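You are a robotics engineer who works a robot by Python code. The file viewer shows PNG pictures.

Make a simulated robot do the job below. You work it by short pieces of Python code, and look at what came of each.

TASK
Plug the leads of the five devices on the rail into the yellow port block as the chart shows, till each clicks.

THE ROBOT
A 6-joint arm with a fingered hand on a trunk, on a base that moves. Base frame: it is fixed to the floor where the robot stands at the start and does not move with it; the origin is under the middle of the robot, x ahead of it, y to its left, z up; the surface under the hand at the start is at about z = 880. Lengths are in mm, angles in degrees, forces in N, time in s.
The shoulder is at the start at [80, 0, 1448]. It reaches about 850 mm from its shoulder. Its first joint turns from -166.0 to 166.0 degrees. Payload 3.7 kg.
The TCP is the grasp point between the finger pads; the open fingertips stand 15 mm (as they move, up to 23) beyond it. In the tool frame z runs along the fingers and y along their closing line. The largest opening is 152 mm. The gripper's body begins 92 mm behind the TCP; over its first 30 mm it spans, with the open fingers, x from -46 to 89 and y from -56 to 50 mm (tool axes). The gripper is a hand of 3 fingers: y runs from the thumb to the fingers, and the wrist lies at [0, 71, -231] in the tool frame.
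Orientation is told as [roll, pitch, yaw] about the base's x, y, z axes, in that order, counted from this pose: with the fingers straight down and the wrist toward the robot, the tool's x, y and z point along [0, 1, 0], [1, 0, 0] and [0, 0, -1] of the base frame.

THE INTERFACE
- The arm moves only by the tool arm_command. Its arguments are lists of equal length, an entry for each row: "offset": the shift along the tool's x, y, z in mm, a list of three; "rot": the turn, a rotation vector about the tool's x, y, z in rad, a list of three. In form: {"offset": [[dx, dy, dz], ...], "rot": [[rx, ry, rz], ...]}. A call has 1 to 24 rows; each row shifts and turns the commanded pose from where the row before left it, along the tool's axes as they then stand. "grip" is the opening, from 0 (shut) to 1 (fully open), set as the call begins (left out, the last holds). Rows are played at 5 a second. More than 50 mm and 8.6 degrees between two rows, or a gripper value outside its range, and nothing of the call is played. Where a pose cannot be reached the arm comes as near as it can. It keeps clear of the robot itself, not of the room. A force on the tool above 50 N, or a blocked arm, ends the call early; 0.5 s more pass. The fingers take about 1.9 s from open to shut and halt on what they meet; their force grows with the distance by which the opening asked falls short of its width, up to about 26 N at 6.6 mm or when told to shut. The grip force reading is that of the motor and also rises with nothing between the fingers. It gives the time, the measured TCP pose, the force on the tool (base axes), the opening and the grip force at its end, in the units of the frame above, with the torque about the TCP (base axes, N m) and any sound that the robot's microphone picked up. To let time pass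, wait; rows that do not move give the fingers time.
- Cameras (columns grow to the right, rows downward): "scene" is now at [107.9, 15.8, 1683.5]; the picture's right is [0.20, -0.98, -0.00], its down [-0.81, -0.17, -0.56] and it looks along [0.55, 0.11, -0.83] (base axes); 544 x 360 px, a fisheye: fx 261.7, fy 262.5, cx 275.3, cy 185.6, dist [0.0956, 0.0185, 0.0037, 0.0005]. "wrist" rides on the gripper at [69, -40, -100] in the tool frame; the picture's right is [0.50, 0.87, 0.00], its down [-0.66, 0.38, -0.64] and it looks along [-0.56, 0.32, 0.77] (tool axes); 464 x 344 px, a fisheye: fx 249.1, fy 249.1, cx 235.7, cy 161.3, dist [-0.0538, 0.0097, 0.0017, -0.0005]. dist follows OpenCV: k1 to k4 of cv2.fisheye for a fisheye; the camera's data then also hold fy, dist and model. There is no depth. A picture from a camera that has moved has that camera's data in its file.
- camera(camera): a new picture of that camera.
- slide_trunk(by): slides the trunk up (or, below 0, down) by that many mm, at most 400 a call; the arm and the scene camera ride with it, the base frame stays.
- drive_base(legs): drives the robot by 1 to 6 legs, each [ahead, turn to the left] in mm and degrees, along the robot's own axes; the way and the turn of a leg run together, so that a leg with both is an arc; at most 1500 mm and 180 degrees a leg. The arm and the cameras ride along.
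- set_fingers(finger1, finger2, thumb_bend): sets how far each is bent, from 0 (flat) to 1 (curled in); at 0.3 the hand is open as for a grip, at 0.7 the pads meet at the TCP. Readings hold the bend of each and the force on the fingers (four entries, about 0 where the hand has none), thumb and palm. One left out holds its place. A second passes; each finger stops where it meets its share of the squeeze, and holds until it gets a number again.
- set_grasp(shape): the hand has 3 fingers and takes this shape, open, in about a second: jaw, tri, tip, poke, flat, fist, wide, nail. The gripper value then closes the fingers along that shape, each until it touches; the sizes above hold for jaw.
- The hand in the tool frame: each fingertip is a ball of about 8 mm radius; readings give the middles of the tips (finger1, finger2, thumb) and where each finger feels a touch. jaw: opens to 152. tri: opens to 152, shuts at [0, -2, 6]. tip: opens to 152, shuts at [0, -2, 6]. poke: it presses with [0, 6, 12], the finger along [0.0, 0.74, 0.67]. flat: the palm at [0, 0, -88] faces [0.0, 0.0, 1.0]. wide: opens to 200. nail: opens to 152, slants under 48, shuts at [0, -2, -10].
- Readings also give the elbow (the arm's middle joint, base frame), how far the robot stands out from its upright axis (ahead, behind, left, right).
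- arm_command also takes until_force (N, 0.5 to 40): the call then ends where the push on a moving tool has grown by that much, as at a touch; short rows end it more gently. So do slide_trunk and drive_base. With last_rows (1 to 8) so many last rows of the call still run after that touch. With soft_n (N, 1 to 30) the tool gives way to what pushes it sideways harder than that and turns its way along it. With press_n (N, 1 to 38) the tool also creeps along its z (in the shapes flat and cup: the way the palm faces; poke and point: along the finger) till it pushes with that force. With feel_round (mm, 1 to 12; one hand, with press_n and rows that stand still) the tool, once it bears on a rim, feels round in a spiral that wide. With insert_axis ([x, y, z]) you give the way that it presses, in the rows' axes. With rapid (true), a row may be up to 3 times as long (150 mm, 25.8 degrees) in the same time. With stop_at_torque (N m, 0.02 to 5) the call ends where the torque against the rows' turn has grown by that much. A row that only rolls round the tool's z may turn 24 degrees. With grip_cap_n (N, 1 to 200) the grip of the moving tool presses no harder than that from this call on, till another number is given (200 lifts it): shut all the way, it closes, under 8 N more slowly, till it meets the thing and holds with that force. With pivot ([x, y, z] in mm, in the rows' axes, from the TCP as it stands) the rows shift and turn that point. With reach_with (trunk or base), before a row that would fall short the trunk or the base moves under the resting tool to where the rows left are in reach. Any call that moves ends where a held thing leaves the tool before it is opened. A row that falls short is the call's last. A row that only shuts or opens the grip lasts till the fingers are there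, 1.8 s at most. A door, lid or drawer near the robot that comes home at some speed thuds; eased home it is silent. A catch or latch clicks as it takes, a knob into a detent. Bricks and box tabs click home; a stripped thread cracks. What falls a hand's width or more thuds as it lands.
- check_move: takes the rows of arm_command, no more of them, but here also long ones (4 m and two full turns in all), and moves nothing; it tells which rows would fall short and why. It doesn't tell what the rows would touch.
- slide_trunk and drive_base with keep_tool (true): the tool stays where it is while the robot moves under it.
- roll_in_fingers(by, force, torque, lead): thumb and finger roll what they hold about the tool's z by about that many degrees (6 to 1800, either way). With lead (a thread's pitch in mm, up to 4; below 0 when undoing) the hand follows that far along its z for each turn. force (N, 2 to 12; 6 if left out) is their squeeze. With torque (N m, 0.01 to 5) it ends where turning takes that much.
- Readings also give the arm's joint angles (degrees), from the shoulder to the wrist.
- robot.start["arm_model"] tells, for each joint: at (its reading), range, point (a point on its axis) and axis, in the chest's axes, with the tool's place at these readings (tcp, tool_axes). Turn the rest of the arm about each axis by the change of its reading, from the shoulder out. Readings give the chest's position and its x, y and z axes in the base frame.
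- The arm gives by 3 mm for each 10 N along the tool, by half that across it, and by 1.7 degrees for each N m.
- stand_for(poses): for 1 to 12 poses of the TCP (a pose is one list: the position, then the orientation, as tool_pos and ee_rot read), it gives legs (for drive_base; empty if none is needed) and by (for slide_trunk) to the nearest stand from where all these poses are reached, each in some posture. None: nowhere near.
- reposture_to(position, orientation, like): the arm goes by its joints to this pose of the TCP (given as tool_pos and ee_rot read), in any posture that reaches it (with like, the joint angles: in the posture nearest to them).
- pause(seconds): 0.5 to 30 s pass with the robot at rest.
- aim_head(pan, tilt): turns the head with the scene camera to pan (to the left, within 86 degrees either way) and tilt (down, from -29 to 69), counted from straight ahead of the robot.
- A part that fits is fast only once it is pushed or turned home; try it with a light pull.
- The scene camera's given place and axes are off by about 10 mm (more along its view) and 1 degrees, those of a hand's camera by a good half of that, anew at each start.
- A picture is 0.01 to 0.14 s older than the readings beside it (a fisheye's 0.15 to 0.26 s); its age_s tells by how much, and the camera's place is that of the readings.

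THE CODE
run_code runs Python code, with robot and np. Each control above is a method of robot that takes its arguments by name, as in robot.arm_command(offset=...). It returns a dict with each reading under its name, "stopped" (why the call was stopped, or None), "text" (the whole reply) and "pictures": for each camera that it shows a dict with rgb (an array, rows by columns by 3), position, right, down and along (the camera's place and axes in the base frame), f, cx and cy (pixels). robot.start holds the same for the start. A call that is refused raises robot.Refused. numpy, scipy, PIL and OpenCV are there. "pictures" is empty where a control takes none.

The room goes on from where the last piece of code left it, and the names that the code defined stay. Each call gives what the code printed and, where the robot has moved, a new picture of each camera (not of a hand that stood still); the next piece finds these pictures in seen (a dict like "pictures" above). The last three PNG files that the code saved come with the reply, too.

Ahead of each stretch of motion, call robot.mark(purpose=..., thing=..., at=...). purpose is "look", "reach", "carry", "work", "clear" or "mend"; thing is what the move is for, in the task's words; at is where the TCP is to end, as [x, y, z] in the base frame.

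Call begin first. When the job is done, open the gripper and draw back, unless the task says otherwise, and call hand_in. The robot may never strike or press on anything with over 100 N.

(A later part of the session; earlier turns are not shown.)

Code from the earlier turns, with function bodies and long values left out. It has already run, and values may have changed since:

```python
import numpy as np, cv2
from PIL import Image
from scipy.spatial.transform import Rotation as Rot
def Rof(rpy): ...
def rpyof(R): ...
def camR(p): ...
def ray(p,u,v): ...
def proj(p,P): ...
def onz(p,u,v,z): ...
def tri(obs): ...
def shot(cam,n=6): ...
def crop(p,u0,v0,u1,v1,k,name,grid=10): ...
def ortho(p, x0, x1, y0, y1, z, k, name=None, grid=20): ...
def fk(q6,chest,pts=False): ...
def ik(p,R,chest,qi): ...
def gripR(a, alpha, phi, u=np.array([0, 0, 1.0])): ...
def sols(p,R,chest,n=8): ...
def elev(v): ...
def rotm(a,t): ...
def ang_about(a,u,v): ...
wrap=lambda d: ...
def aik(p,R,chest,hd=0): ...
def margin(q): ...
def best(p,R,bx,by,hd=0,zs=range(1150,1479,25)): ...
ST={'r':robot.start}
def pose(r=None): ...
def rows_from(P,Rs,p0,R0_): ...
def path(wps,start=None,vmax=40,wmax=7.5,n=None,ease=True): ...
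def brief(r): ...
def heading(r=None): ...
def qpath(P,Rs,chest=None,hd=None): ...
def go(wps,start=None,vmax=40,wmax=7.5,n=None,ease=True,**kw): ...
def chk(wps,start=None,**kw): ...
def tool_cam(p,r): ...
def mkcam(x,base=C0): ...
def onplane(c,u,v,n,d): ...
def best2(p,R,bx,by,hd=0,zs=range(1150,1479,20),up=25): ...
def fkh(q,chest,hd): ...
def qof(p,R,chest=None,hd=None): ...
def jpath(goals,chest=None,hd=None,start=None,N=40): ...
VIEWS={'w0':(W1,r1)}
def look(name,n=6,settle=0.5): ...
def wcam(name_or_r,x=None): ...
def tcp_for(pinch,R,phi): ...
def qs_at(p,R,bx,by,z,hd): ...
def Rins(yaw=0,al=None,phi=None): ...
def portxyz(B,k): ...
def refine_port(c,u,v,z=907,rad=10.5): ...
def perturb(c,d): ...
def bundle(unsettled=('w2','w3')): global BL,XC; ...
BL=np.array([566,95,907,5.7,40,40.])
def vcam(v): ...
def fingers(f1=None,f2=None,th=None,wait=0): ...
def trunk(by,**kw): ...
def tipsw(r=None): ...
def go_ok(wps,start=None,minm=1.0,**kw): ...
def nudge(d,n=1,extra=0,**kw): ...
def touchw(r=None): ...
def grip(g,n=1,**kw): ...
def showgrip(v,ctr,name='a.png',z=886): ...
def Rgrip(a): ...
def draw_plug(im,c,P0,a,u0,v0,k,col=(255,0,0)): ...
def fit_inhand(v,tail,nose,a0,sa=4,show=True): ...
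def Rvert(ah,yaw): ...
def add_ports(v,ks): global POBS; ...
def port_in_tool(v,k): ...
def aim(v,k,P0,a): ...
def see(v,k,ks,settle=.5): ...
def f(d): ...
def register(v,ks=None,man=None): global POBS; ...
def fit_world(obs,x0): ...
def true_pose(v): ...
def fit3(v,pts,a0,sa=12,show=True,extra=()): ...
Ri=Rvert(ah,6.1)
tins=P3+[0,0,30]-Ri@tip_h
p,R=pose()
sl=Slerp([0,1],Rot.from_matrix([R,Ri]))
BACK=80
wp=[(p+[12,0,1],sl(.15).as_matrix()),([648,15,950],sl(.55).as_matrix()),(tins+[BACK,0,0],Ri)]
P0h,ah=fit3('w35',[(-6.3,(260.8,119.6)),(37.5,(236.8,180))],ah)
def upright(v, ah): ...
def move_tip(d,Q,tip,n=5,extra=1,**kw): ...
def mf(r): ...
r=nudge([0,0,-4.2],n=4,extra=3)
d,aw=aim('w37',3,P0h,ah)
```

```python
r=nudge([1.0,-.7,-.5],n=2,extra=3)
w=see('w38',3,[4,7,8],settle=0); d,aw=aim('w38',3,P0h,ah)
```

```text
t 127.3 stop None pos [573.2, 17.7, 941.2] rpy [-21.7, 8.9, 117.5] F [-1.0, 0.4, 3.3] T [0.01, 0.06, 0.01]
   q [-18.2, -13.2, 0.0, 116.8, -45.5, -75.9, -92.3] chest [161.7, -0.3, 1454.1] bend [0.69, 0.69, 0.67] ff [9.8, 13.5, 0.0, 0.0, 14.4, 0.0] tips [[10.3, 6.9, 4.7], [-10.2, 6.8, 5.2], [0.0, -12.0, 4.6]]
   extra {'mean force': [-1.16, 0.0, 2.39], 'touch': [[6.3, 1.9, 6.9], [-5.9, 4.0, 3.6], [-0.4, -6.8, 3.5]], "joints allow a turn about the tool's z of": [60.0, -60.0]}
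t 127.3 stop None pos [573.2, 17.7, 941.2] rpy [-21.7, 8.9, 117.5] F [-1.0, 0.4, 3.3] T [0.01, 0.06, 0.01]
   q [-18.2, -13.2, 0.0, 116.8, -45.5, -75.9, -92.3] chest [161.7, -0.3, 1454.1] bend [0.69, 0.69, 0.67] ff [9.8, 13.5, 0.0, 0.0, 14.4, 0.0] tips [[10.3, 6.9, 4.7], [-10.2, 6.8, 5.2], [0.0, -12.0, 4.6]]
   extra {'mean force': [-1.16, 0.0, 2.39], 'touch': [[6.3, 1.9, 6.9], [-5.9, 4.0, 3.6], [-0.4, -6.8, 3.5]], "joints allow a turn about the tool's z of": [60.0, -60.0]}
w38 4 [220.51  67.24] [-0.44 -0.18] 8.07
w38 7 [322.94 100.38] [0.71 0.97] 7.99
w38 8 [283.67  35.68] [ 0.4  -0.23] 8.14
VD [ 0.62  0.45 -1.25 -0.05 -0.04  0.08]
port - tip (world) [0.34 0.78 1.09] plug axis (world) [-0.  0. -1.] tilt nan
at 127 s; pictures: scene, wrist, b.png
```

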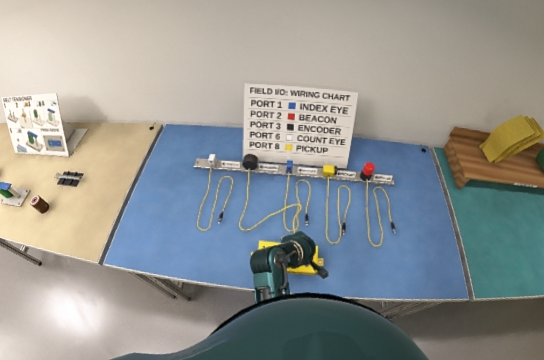

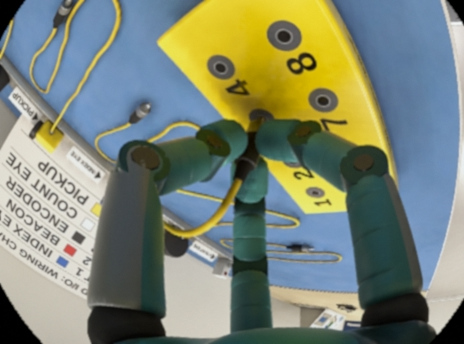

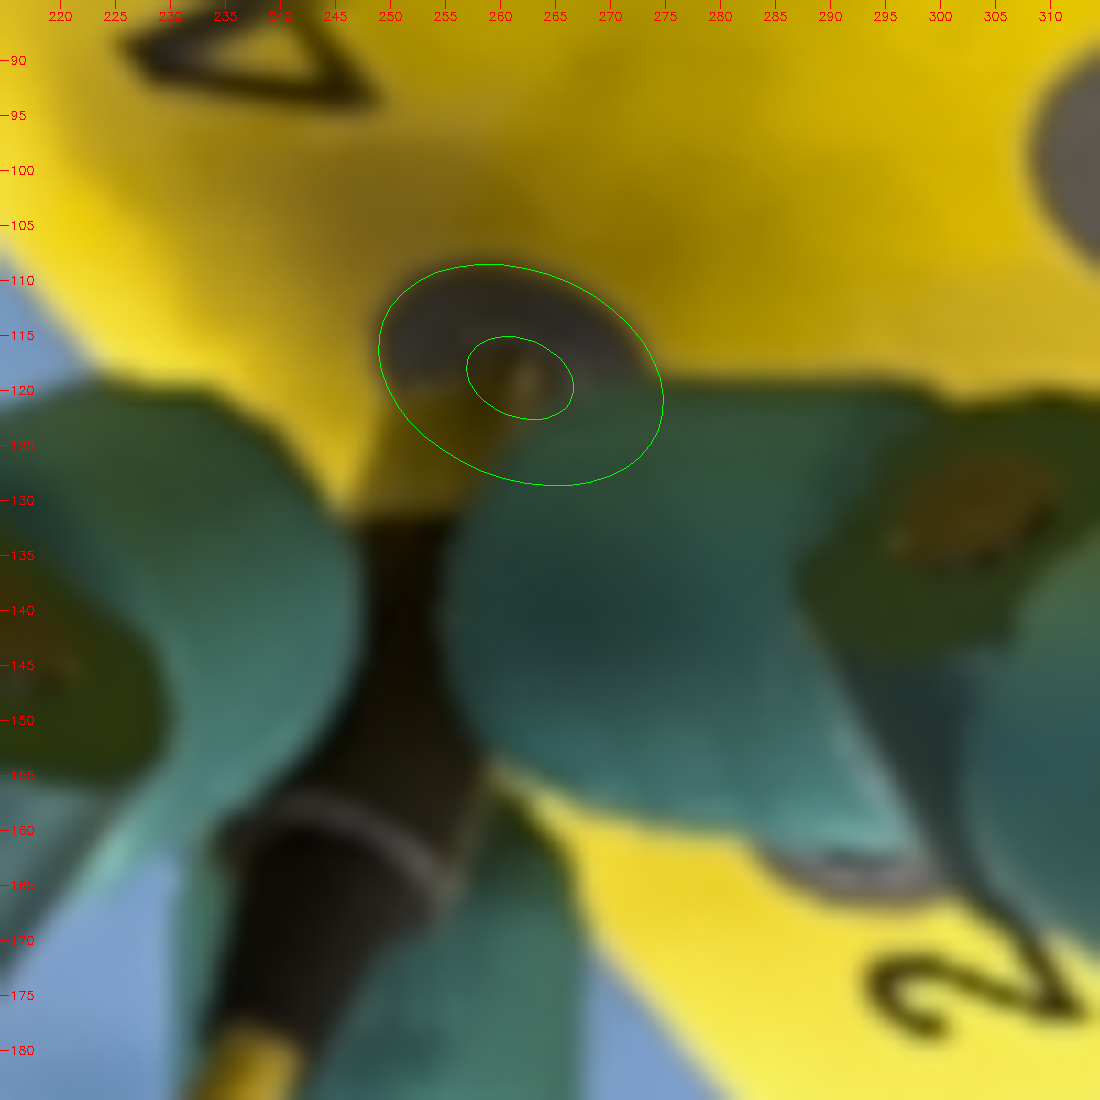

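```python
r=ST['r']
print({k:(v if k not in('pictures',) else None) for k,v in r.items() if k!='text'})
c=robot.camera(camera='wrist')
from PIL import Image
Image.fromarray(c['pictures']['wrist']['rgb']).resize((928,688),Image.LANCZOS).save('a.png')
```

```text
{'stopped': None, 'time_s': 127.3, 'tool_pos': [573.2, 17.7, 941.2], 'ee_rot': [-21.7, 8.9, 117.5], 'wrist_force': [-1.0, 0.4, 3.3], 'mean force': [-1.16, 0.0, 2.39], 'torque': [0.01, 0.06, 0.01], 'opening': 12.8, 'finger_force': 15.1, 'shape': 'jaw', 'bend': [0.69, 0.69, 0.67], 'finger forces': [9.8, 13.5, 0.0, 0.0, 14.4, 0.0], 'fingertips': [[10.3, 6.9, 4.7], [-10.2, 6.8, 5.2], [0.0, -12.0, 4.6]], 'touch': [[6.3, 1.9, 6.9], [-5.9, 4.0, 3.6], [-0.4, -6.8, 3.5]], 'joint angles': [-18.2, -13.2, 0.0, 116.8, -45.5, -75.9, -92.3], 'elbow': [200.6, -15.7, 1116.0], "joints allow a turn about the tool's z of": [60.0, -60.0], 'trunk travel left (down, up)': [-814.0, 26.0], 'robot x, y, heading': [162.0, -3.7, 0.2], 'stands out': [435.0, 268.0, 304.0, 304.0], 'chest position': [161.7, -0.3, 1454.1], 'chest axes': [[1.0, 0.0051, 0.0005], [-0.0051, 1.0, 0.0], [-0.0005, 0.0, 1.0]], 'head pan, tilt': [11.5, 56.0], 'pictures': None}
at 127 s; pictures: a.png
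```

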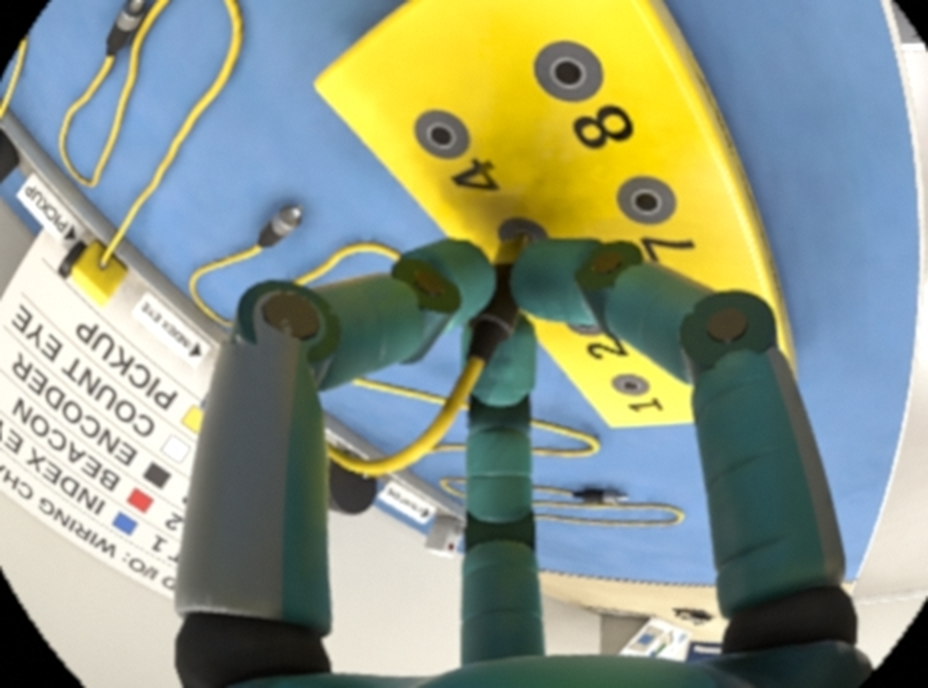

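```python
robot.mark(purpose='work',thing='encoder plug into port 3',at=[573,18,932])
LOG=[]
def press_steps(step=1.5,nmax=6,fmax=11,**kw):
    for i in range(nmax):
        p,R=pose(); off=[(R.T@np.array([0,0,-step])).tolist()]
        r=robot.arm_command(offset=off,rot=[[0,0,0]],**kw); ST['r']=r
        ex={k:v for k,v in r.items() if k not in robot.start}
        print(i,'t',r['time_s'],'pos',r['tool_pos'],'F',r['wrist_force'],'ff',r['finger forces'],'open',r['opening'],r['stopped'],ex,'touch',r['touch'])
        LOG.append(r)
        if 'click' in r['text'].lower() or r['wrist_force'][2]>fmax or r['stopped']: break
    print(r['text'])
    return r
r=press_steps(1.5,4,10)
w=shot('wrist'); crop(w,205,95,305,195,10,'a.png',5);
```

```text
0 t 128.0 pos [574.0, 18.8, 939.9] F [-1.6, -0.6, 3.9] ff [10.1, 13.5, 0.1, 0.1, 14.9, 0.1] open 12.8 None {'touch': [[6.5, 3.2, 6.3], [-6.7, 3.1, 4.1], [0.0, -7.1, 4.3]], "joints allow a turn about the tool's z of": [60.0, -60.0]} touch [[6.5, 3.2, 6.3], [-6.7, 3.1, 4.1], [0.0, -7.1, 4.3]]
1 t 128.7 pos [572.7, 19.0, 938.9] F [-3.1, -0.2, 6.4] ff [11.1, 13.7, 0.1, 0.0, 15.4, 0.1] open 12.8 None {'touch': [[7.1, 2.9, 8.3], [-5.3, 3.1, 4.1], [0.7, -6.9, 4.0]], "joints allow a turn about the tool's z of": [60.0, -60.0]} touch [[7.1, 2.9, 8.3], [-5.3, 3.1, 4.1], [0.7, -6.9, 4.0]]
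2 t 129.4 pos [573.3, 18.3, 937.5] F [-2.4, -1.2, 7.7] ff [11.3, 13.7, 0.0, 0.0, 15.0, 0.0] open 12.9 None {'touch': [[7.1, 3.9, 8.2], [-6.0, 3.0, 4.2], [-0.1, -7.5, 4.9]], "joints allow a turn about the tool's z of": [60.0, -60.0]} touch [[7.1, 3.9, 8.2], [-6.0, 3.0, 4.2], [-0.1, -7.5, 4.9]]
3 t 130.1 pos [573.6, 17.6, 936.9] F [-2.6, -1.2, 9.0] ff [11.8, 13.9, 0.1, 0.1, 15.5, 0.0] open 13.2 None {'touch': [[7.5, 3.1, 8.2], [-6.4, 3.4, 4.3], [0.2, -6.5, 5.3]], "joints allow a turn about the tool's z of": [60.0, -60.0]} touch [[7.5, 3.1, 8.2], [-6.4, 3.4, 4.3], [0.2, -6.5, 5.3]]
time_s: 130.1
tool_pos: [573.6, 17.6, 936.9]
ee_rot: [-22.0, 9.1, 117.5]
wrist_force: [-2.6, -1.2, 9.0]
torque: [-0.02, 0.09, 0.0]
opening: 13.2
finger_force: 15.2
shape: jaw
bend: [0.69, 0.69, 0.67]
finger forces: [11.8, 13.9, 0.1, 0.1, 15.5, 0.0]
fingertips: [[10.6, 5.6, 3.9], [-10.2, 6.8, 5.2], [0.0, -12.0, 4.6]]
touch: [[7.5, 3.1, 8.2], [-6.4, 3.4, 4.3], [0.2, -6.5, 5.3]]
joint angles: [-18.4, -13.2, 0.0, 115.9, -45.8, -75.2, -91.4]
elbow: [202.4, -15.5, 1116.5]
joints allow a turn about the tool's z of: [60.0, -60.0]
trunk travel left (down, up): [-814.0, 26.0]
robot x, y, heading: [162.0, -3.7, 0.2]
stands out: [435.0, 268.0, 304.0, 304.0]
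chest position: [160.8, -0.3, 1453.9]
chest axes: [[1.0, 0.0051, 0.0014], [-0.0051, 1.0, 0.0001], [-0.0014, -0.0001, 1.0]]
head pan, tilt: [11.5, 56.0]
at 130 s; pictures: scene, wrist, a.png
```

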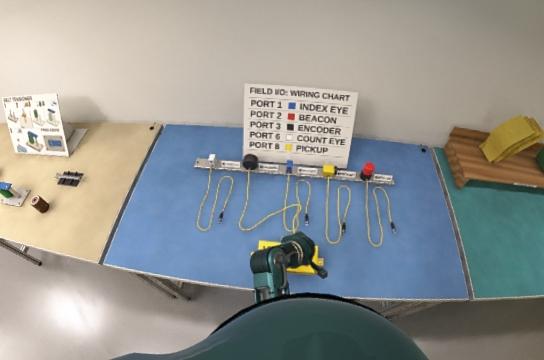

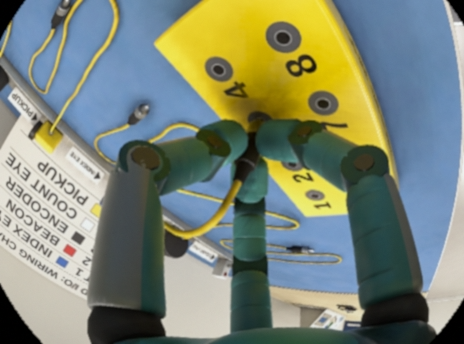

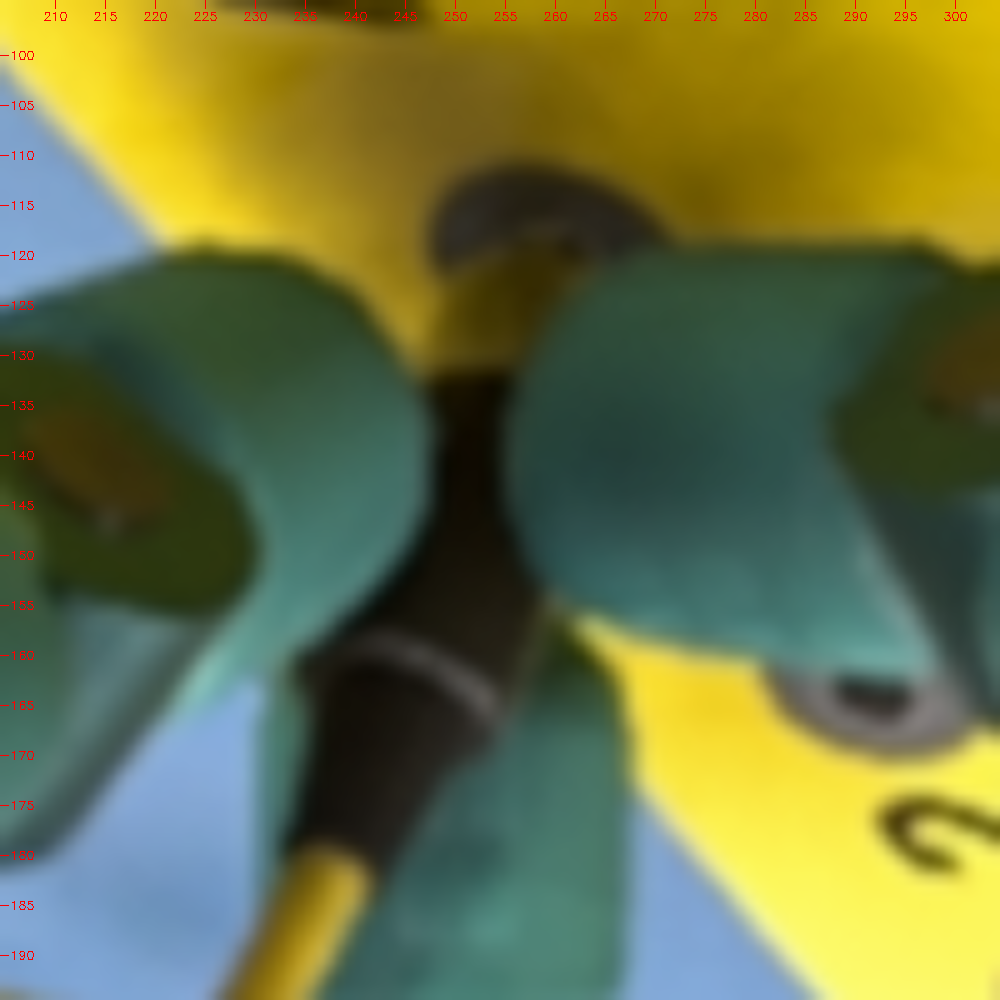

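```python
print(list(VIEWS)[-6:])
vprev=list(VIEWS)[-1]
w=see('p3a',3,[4,7,8,1],settle=0)
im1=crop(VIEWS[vprev][0],215,100,295,200,9,None,5); im2=crop(w,215,100,295,200,9,None,5)
Image.fromarray(np.hstack([im1,im2])).save('a.png')
```

```text
['w33', 'w34', 'w35', 'w36', 'w37', 'w38']
t 130.1 stop None pos [573.6, 17.6, 936.9] rpy [-22.0, 9.1, 117.5] F [-2.6, -1.2, 9.0] T [-0.02, 0.09, 0.0]
   q [-18.4, -13.2, 0.0, 115.9, -45.8, -75.2, -91.4] chest [160.8, -0.3, 1453.9] bend [0.69, 0.69, 0.67] ff [11.8, 13.9, 0.1, 0.1, 15.5, 0.0] tips [[10.6, 5.6, 3.9], [-10.2, 6.8, 5.2], [0.0, -12.0, 4.6]]
   extra {'touch': [[7.5, 3.1, 8.2], [-6.4, 3.4, 4.3], [0.2, -6.5, 5.3]], "joints allow a turn about the tool's z of": [60.0, -60.0]}
p3a 4 [218.37  69.23] [-0.62 -1.97] 7.99
p3a 7 [322.92 103.41] [ 0.17 -1.23] 8.0
p3a 8 [282.77  37.23] [-0.14 -2.15] 8.07
p3a 1 [314.55 194.96] [-0.29 -1.  ] 7.3
VD [ 0.43  0.81 -0.17  0.06 -0.06  0.13]
at 130 s; pictures: b.png, a.png
```

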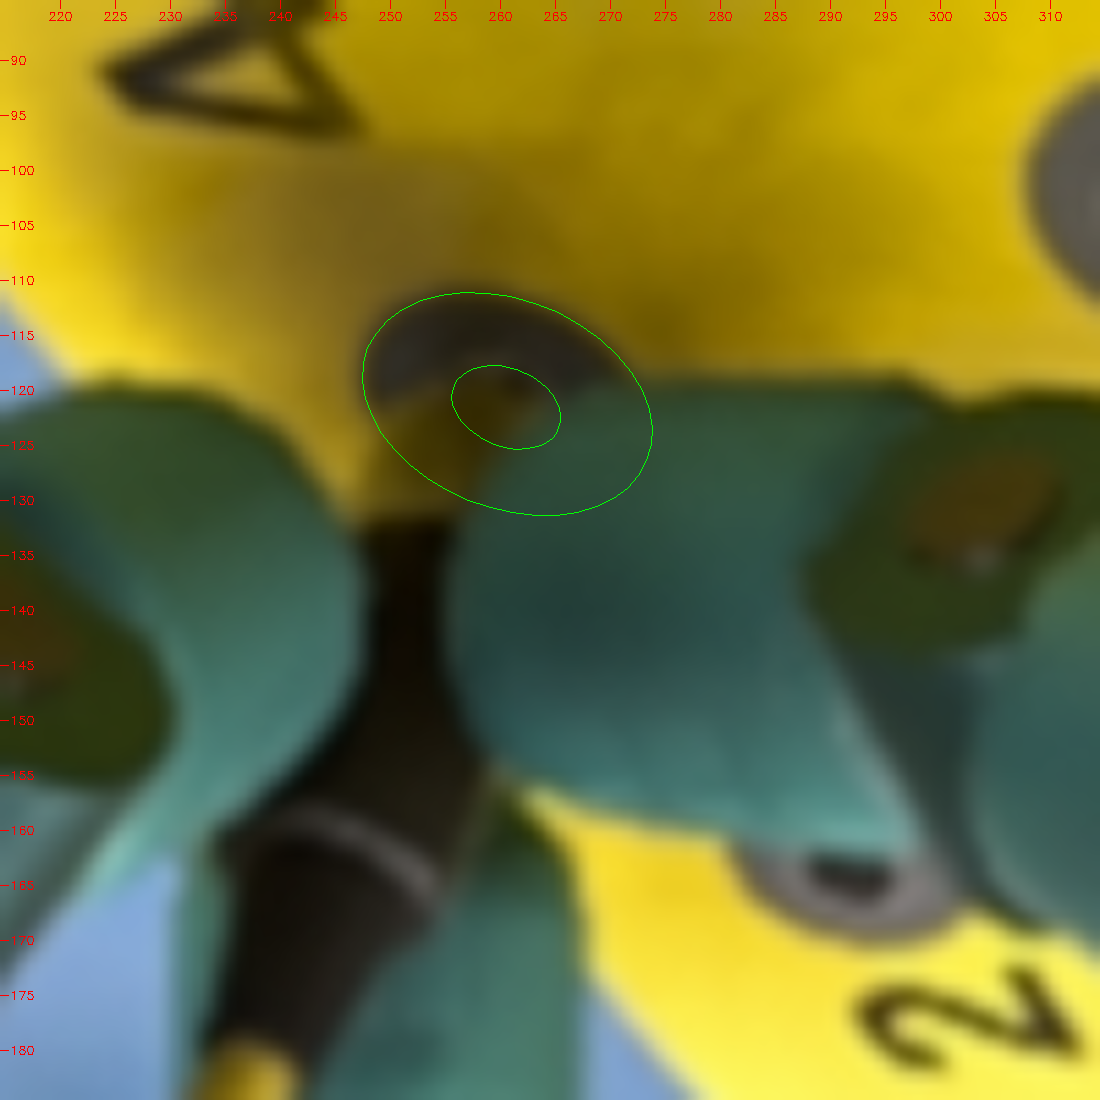

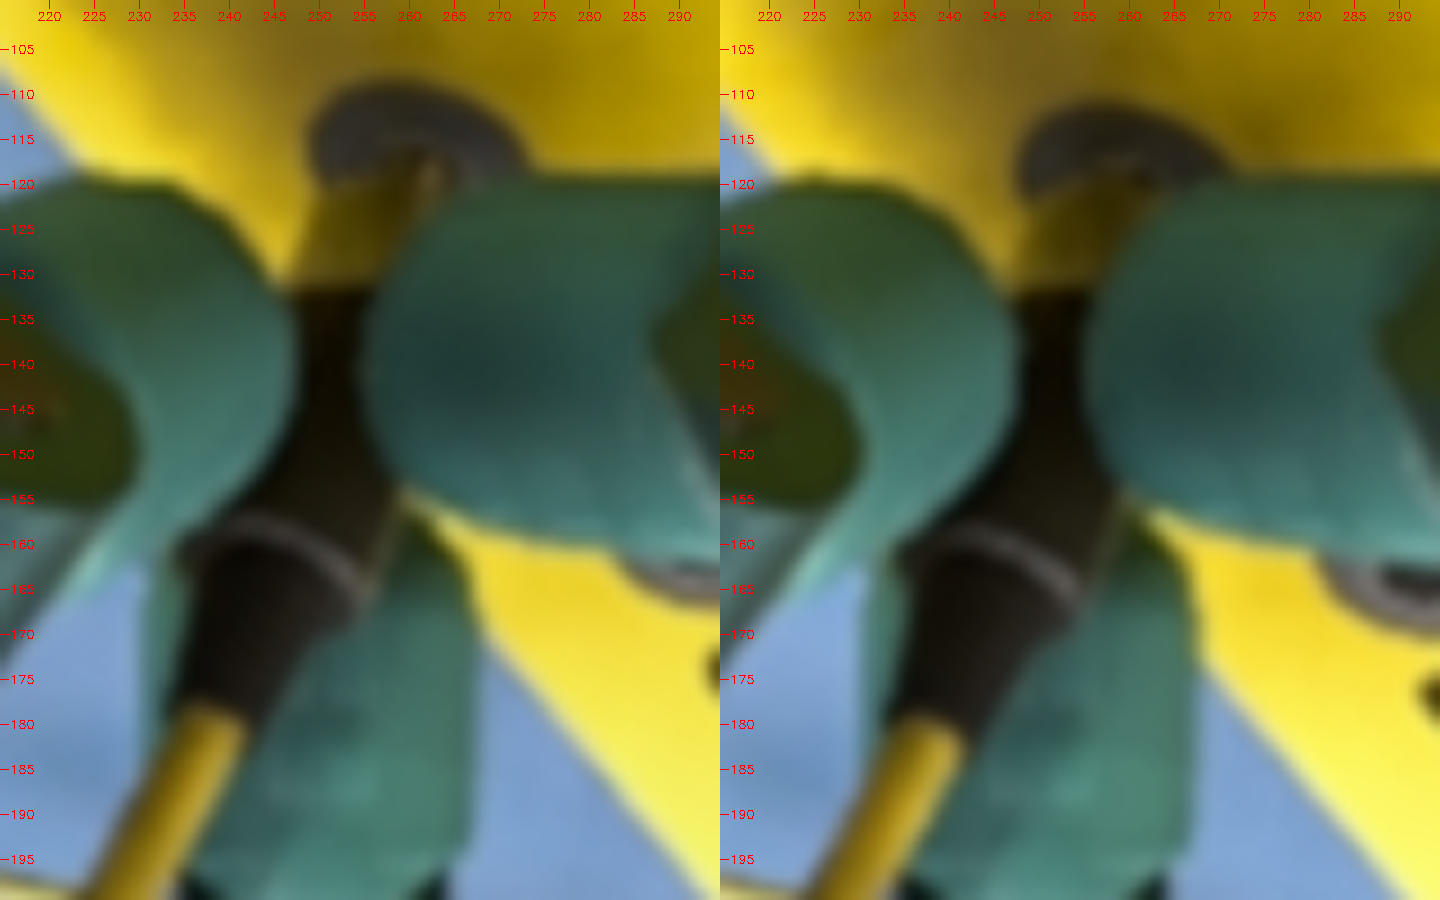

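```python
print(P0h,ah)
aim('p3a',3,P0h,ah); aim(vprev,3,P0h,ah)
P0n,an=fit3('p3a',[(37.5,np.array([237.9,181.5])),(27.5,np.array([244.5,165.3]))],ah,sa=3)
aim('p3a',3,P0n,an)
w=VIEWS['p3a'][0]; g=(np.clip(w['rgb']/255.,0,1)**.55*255).astype(np.uint8)
crop(dict(rgb=g),235,105,280,145,24,'b.png',5);
```

```text
[ 6.11  2.22 21.02] [0.37 0.16 0.92]
port - tip (world) [-0.01  0.26  4.13] plug axis (world) [ 0.  0. -1.] tilt nan
port - tip (world) [0.34 0.78 1.09] plug axis (world) [-0.  0. -1.] tilt nan
nut front [ 6.38  2.59 20.64] axis [0.39 0.14 0.91] alpha 65.7 dev [ 0.6  -1.22] sd [0.92 0.85 0.56 1.97 2.34] 
res [ 0.06  0.01 -0.34 -0.12  1.04  1.38  1.46 -0.22 -0.04  0.25  0.2  -0.41] 
tips at [np.float64(13.2), np.float64(19.9), np.float64(19.2)] dist [np.float64(11.5), np.float64(11.7), np.float64(12.0)] tip [ 9.85  3.88 28.85]
port - tip (world) [0.63 0.27 3.95] plug axis (world) [-0.01 -0.02 -1.  ] tilt 0.715947963181336
at 130 s; pictures: a.png, b.png
```

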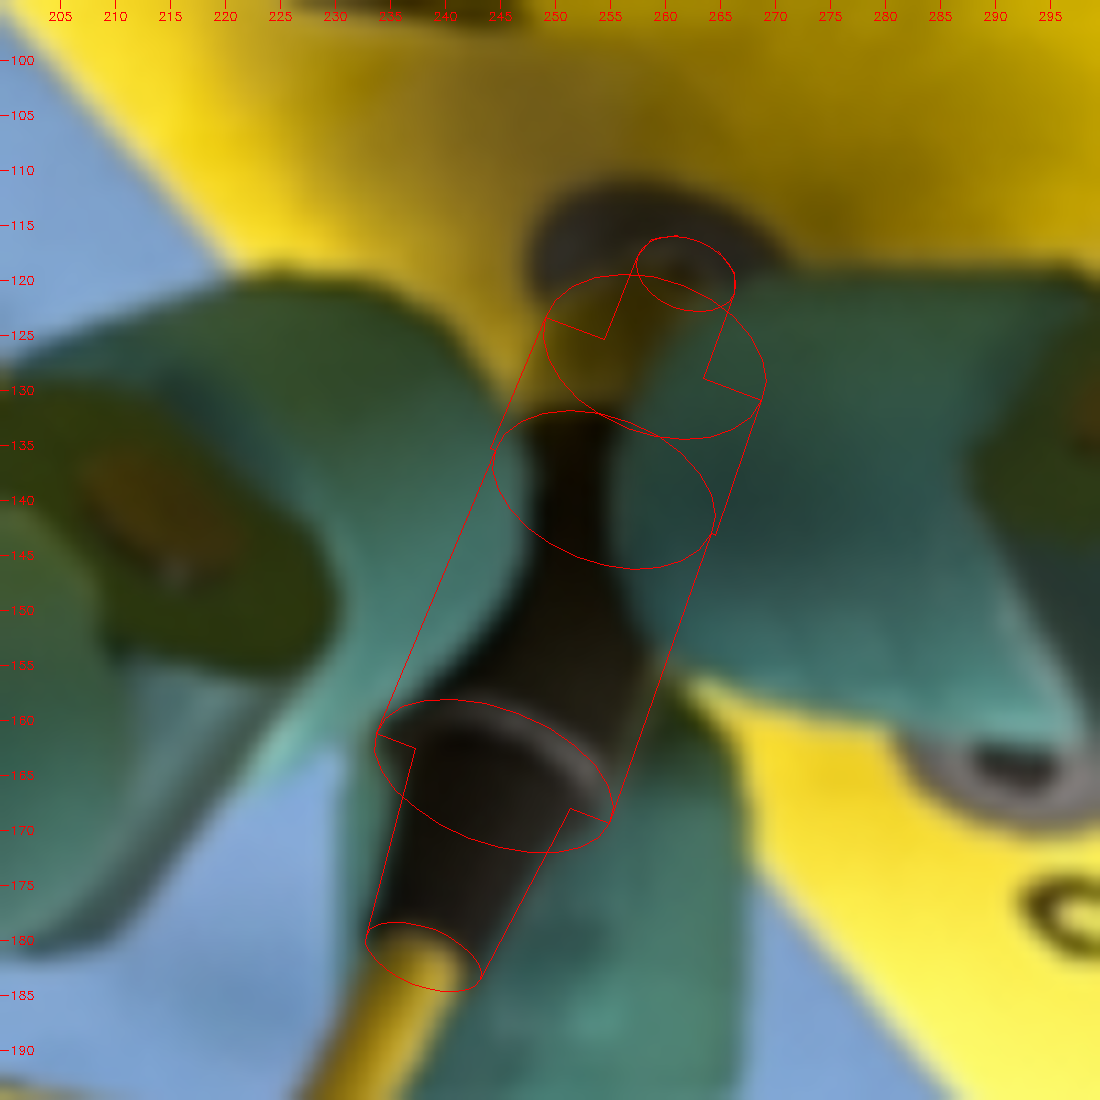

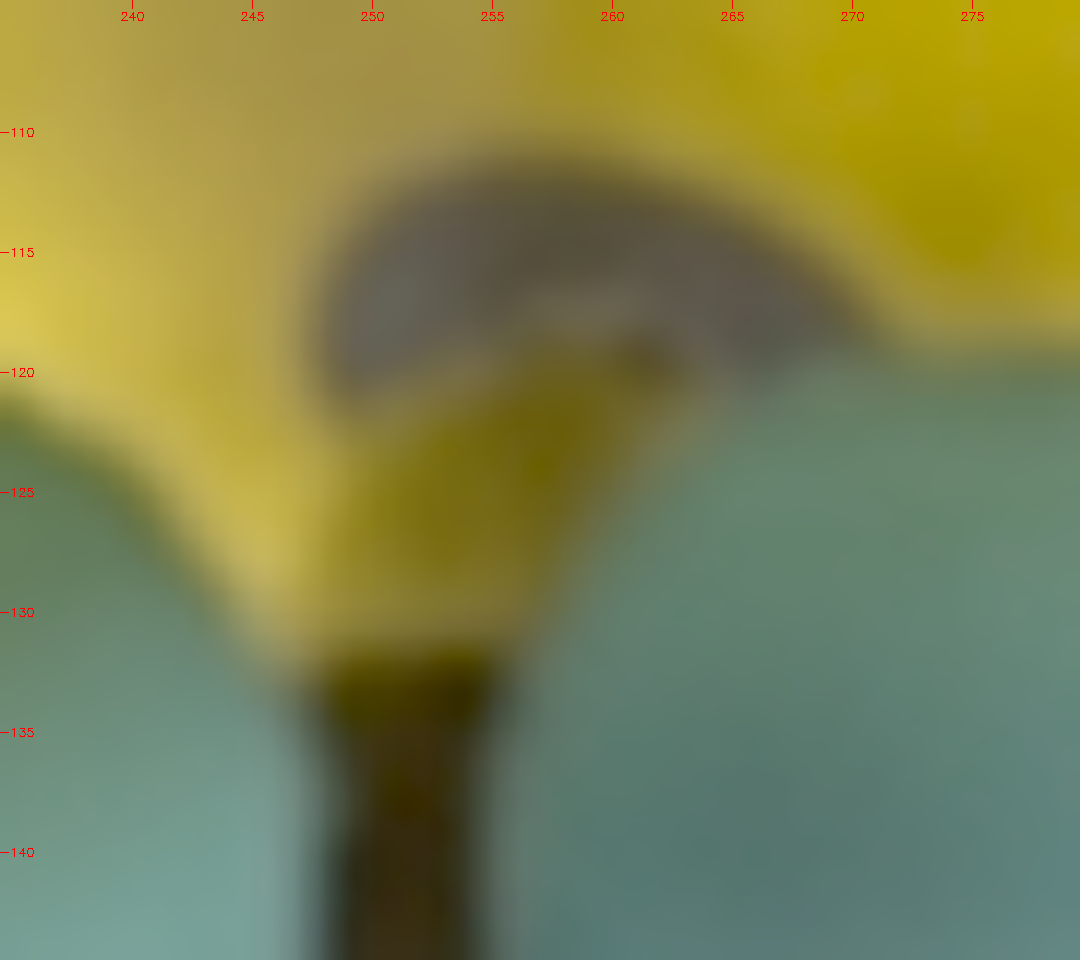

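```python
def press_steps(step=1.5,nmax=6,fmax=11,relieve=0.12,**kw):
    for i in range(nmax):
        p,R=pose(); F=np.array(ST['r']['wrist_force']); d=np.array([F[0]*relieve,F[1]*relieve,-step])
        r=robot.arm_command(offset=[(R.T@d).tolist()],rot=[[0,0,0]],**kw); ST['r']=r
        ex={k:v for k,v in r.items() if k not in robot.start and not k.startswith('joints allow')}
        print(i,'t',r['time_s'],'pos',r['tool_pos'],'F',r['wrist_force'],'ff',r['finger forces'],'open',r['opening'],r['stopped'],ex,'tips',r['fingertips'])
        LOG.append(r)
        if 'click' in r['text'].lower() or r['wrist_force'][2]>fmax or r['stopped']: break
    return r
r=press_steps(1.5,4,16,grip_cap_n=20)
print(r['text'])
w=see('p3b',3,[4,7,8,1],settle=0); aim('p3b',3,P0n,an)
im1=crop(VIEWS['p3a'][0],215,100,295,200,9,None,5); im2=crop(w,215,100,295,200,9,None,5)
Image.fromarray(np.hstack([im1,im2])).save('a.png')
```

```text
0 t 130.8 pos [572.6, 18.1, 938.0] F [-2.9, 0.5, 10.9] ff [15.8, 19.1, 0.0, 0.0, 21.2, 0.0] open 13.9 None {'touch': [[8.0, 4.0, 8.3], [-5.8, 3.3, 4.1], [-0.6, -6.8, 4.5]]} tips [[10.6, 5.6, 3.9], [-10.2, 6.8, 5.2], [-0.7, -11.6, 3.8]]
1 t 131.5 pos [572.6, 18.4, 934.5] F [-1.9, -0.1, 9.6] ff [14.5, 19.0, 0.0, 0.1, 20.9, 0.0] open 13.3 None {'touch': [[5.8, 2.9, 7.4], [-5.2, 2.6, 4.4], [0.1, -7.3, 3.6]], 'heard': 'snap'} tips [[10.6, 5.6, 3.9], [-10.2, 6.8, 5.2], [-0.7, -11.6, 3.8]]
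2 t 132.2 pos [573.3, 18.1, 932.6] F [-2.9, -0.3, 9.7] ff [15.2, 19.0, 0.0, 0.0, 21.0, 0.1] open 13.0 None {'touch': [[6.0, 2.1, 7.3], [-5.6, 2.6, 4.3], [0.1, -6.9, 3.6]]} tips [[10.7, 6.2, 5.0], [-10.2, 6.8, 5.2], [-0.7, -11.6, 3.8]]
3 t 132.9 pos [573.1, 18.2, 932.4] F [-1.3, -0.1, 13.2] ff [15.4, 19.2, 0.0, 0.1, 21.4, 0.0] open 13.0 None {'touch': [[6.0, 2.9, 6.0], [-6.4, 3.0, 3.7], [-0.3, -6.6, 4.2]]} tips [[10.1, 6.6, 4.1], [-10.2, 6.8, 5.2], [-0.7, -11.6, 3.8]]
time_s: 132.9
tool_pos: [573.1, 18.2, 932.4]
ee_rot: [-22.1, 9.1, 117.5]
wrist_force: [-1.3, -0.1, 13.2]
torque: [-0.01, 0.03, 0.0]
opening: 13.0
finger_force: 20.4
shape: jaw
bend: [0.69, 0.69, 0.67]
finger forces: [15.4, 19.2, 0.0, 0.1, 21.4, 0.0]
fingertips: [[10.1, 6.6, 4.1], [-10.2, 6.8, 5.2], [-0.7, -11.6, 3.8]]
touch: [[6.0, 2.9, 6.0], [-6.4, 3.0, 3.7], [-0.3, -6.6, 4.2]]
joint angles: [-18.4, -13.6, 0.0, 115.1, -46.1, -74.3, -90.3]
elbow: [199.1, -16.3, 1113.6]
joints allow a turn about the tool's z of: [70.0, -50.0]
trunk travel left (down, up): [-814.0, 26.0]
robot x, y, heading: [162.0, -3.7, 0.2]
stands out: [434.0, 268.0, 304.0, 304.0]
chest position: [161.9, -0.9, 1453.2]
chest axes: [[1.0, 0.0051, 0.0014], [-0.0051, 1.0, 0.0001], [-0.0014, -0.0002, 1.0]]
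head pan, tilt: [11.5, 56.0]
t 132.9 stop None pos [573.1, 18.2, 932.4] rpy [-22.1, 9.1, 117.5] F [-1.3, -0.1, 13.2] T [-0.01, 0.03, 0.0]
   q [-18.4, -13.6, 0.0, 115.1, -46.1, -74.3, -90.3] chest [161.9, -0.9, 1453.2] bend [0.69, 0.69, 0.67] ff [15.4, 19.2, 0.0, 0.1, 21.4, 0.0] tips [[10.1, 6.6, 4.1], [-10.2, 6.8, 5.2], [-0.7, -11.6, 3.8]]
   extra {'touch': [[6.0, 2.9, 6.0], [-6.4, 3.0, 3.7], [-0.3, -6.6, 4.2]], "joints allow a turn about the tool's z of": [70.0, -50.0]}
p3b 4 [213.77  75.23] [-0.6   0.18] 8.05
p3b 7 [319.84 111.79] [-0.99  2.39] 8.41
p3b 8 [279.24  42.91] [-0.23  0.39] 8.14
p3b 1 [312.61 200.78] [-0.5   0.38] 7.31
VD [-0.03 -0.   -0.33 -0.01  0.01  0.09]
port - tip (world) [1.59 0.66 8.78] plug axis (world) [-0.01 -0.02 -1.  ] tilt 0.7532748947814366
at 133 s; pictures: scene, wrist, b.png, a.png
```

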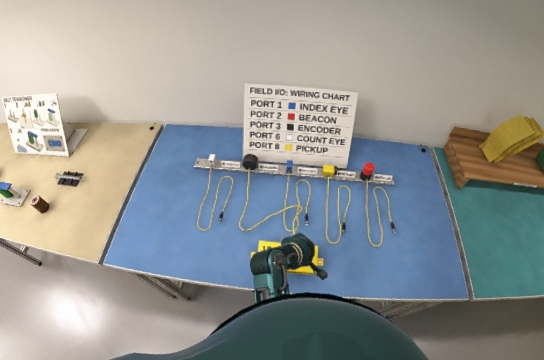

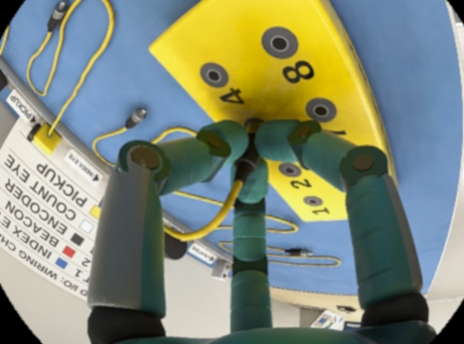

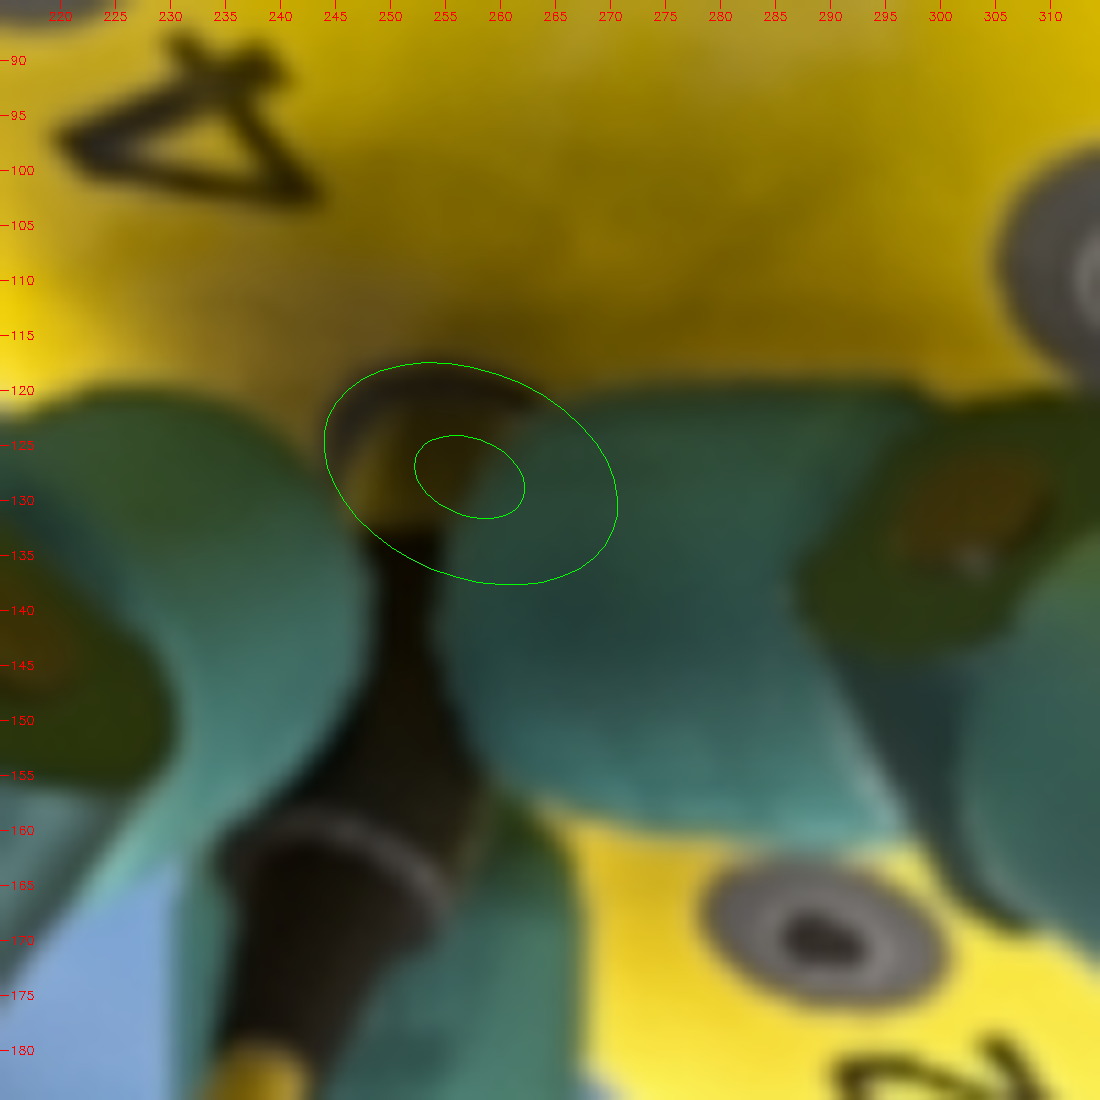

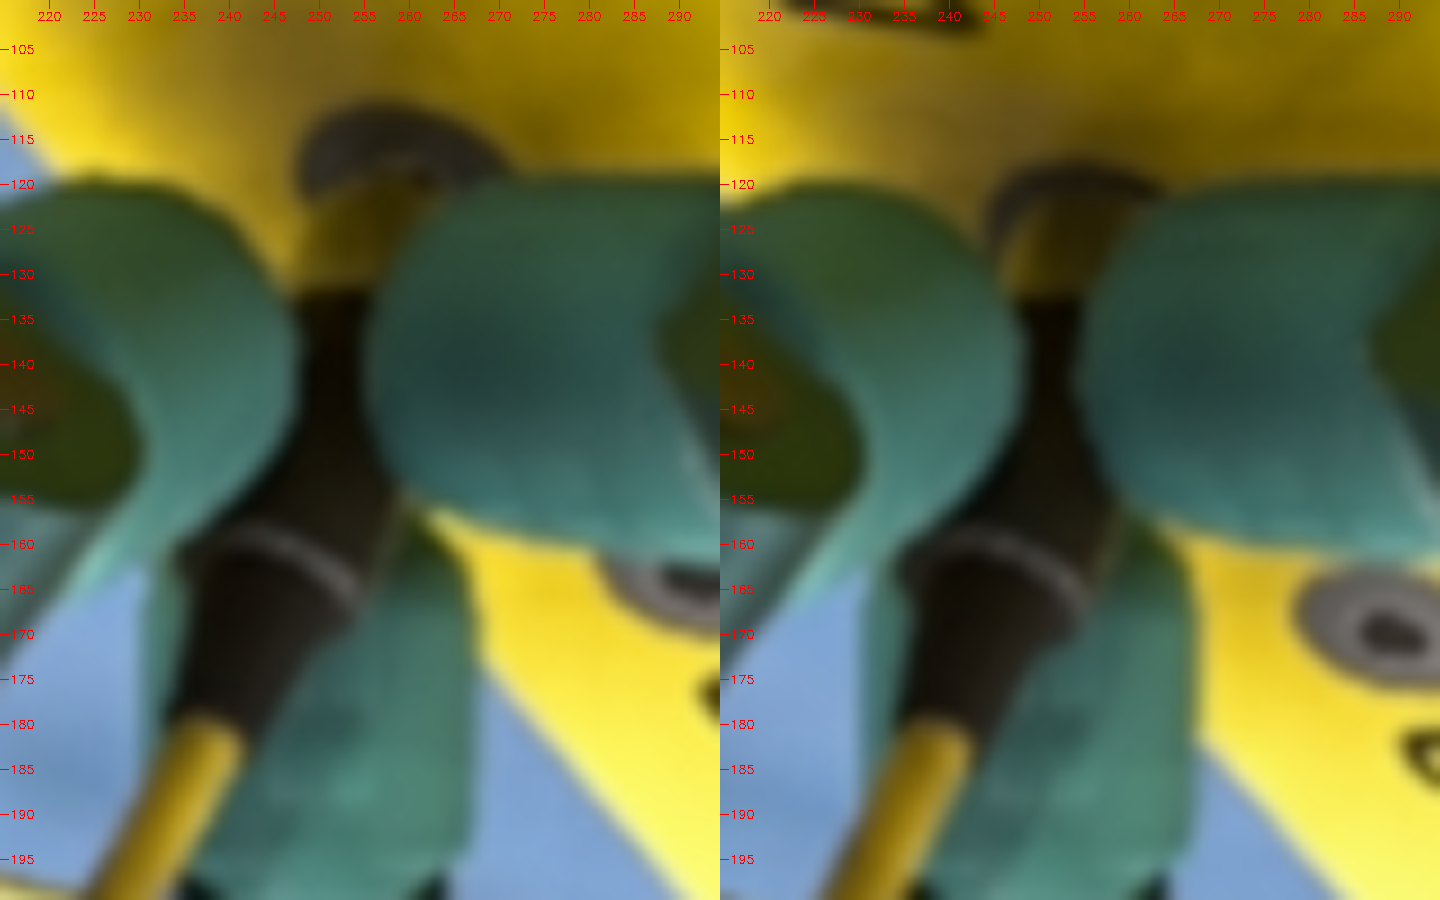

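```python
robot.mark(purpose='work',thing='light pull on the encoder plug in port 3',at=[573,18,934])
def pull_check(first=3.5,step=0.9,fpull=2.2,nmax=4):
    for i in range(nmax):
        p,R=pose(); d=np.array([0,0,first if i==0 else step]); n=2 if i==0 else 1
        r=robot.arm_command(offset=[(R.T@d/n).tolist()]*n,rot=[[0,0,0]]*n); ST['r']=r
        print(i,'t',r['time_s'],'pos',r['tool_pos'],'F',r['wrist_force'],'ff',r['finger forces'],r['stopped'],r.get('heard'))
        if r['wrist_force'][2]<-fpull or r.get('heard'): break
    return r
r=pull_check(4.5)
w=see('p3c',3,[4,7,8,1],settle=0); aim('p3c',3,P0n,an)
im1=crop(VIEWS['p3b'][0],215,100,295,200,9,None,5); im2=crop(w,215,100,295,200,9,None,5)
Image.fromarray(np.hstack([im1,im2])).save('a.png')
```

```text
0 t 133.8 pos [573.2, 18.2, 932.8] F [0.5, -1.0, 4.5] ff [13.3, 18.5, 0.1, 0.0, 20.8, 0.1] None None
1 t 134.5 pos [573.2, 18.2, 932.9] F [1.6, -0.4, 4.7] ff [13.3, 18.5, 0.1, 0.0, 20.6, 0.0] None None
2 t 135.2 pos [573.2, 18.0, 933.0] F [-0.2, -0.3, 2.9] ff [12.9, 17.9, 0.0, 0.0, 20.3, 0.1] None None
3 t 135.9 pos [571.5, 18.8, 933.7] F [0.6, 0.1, 0.9] ff [12.2, 17.9, 0.0, 0.1, 19.6, 0.1] None None
t 135.9 stop None pos [571.5, 18.8, 933.7] rpy [-21.7, 8.9, 117.6] F [0.6, 0.1, 0.9] T [0.03, 0.04, -0.04]
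   q [-18.3, -13.5, 0.0, 115.5, -45.8, -74.9, -91.1] chest [162.1, 0.5, 1453.2] bend [0.69, 0.69, 0.67] ff [12.2, 17.9, 0.0, 0.1, 19.6, 0.1] tips [[9.7, 5.7, 5.4], [-10.2, 6.8, 5.2], [-0.7, -11.6, 3.8]]
   extra {'touch': [[6.1, 2.8, 6.7], [-6.1, 3.1, 3.7], [0.0, -6.5, 3.7]], "joints allow a turn about the tool's z of": [60.0, -60.0]}
p3c 4 [214.18  74.72] [2.04 0.8 ] 8.09
p3c 7 [320.14 110.27] [2.67 3.1 ] 8.32
p3c 8 [279.53  42.25] [3.51 1.02] 8.17
p3c 1 [312.45 199.94] [1.45 1.32] 7.35
VD [ 1.36 -0.79 -1.21 -0.04 -0.15  0.16]
port - tip (world) [1.86 0.81 8.22] plug axis (world) [-0.01 -0.02 -1.  ] tilt 0.9648749267204894
at 136 s; pictures: scene, wrist, b.png, a.png
```

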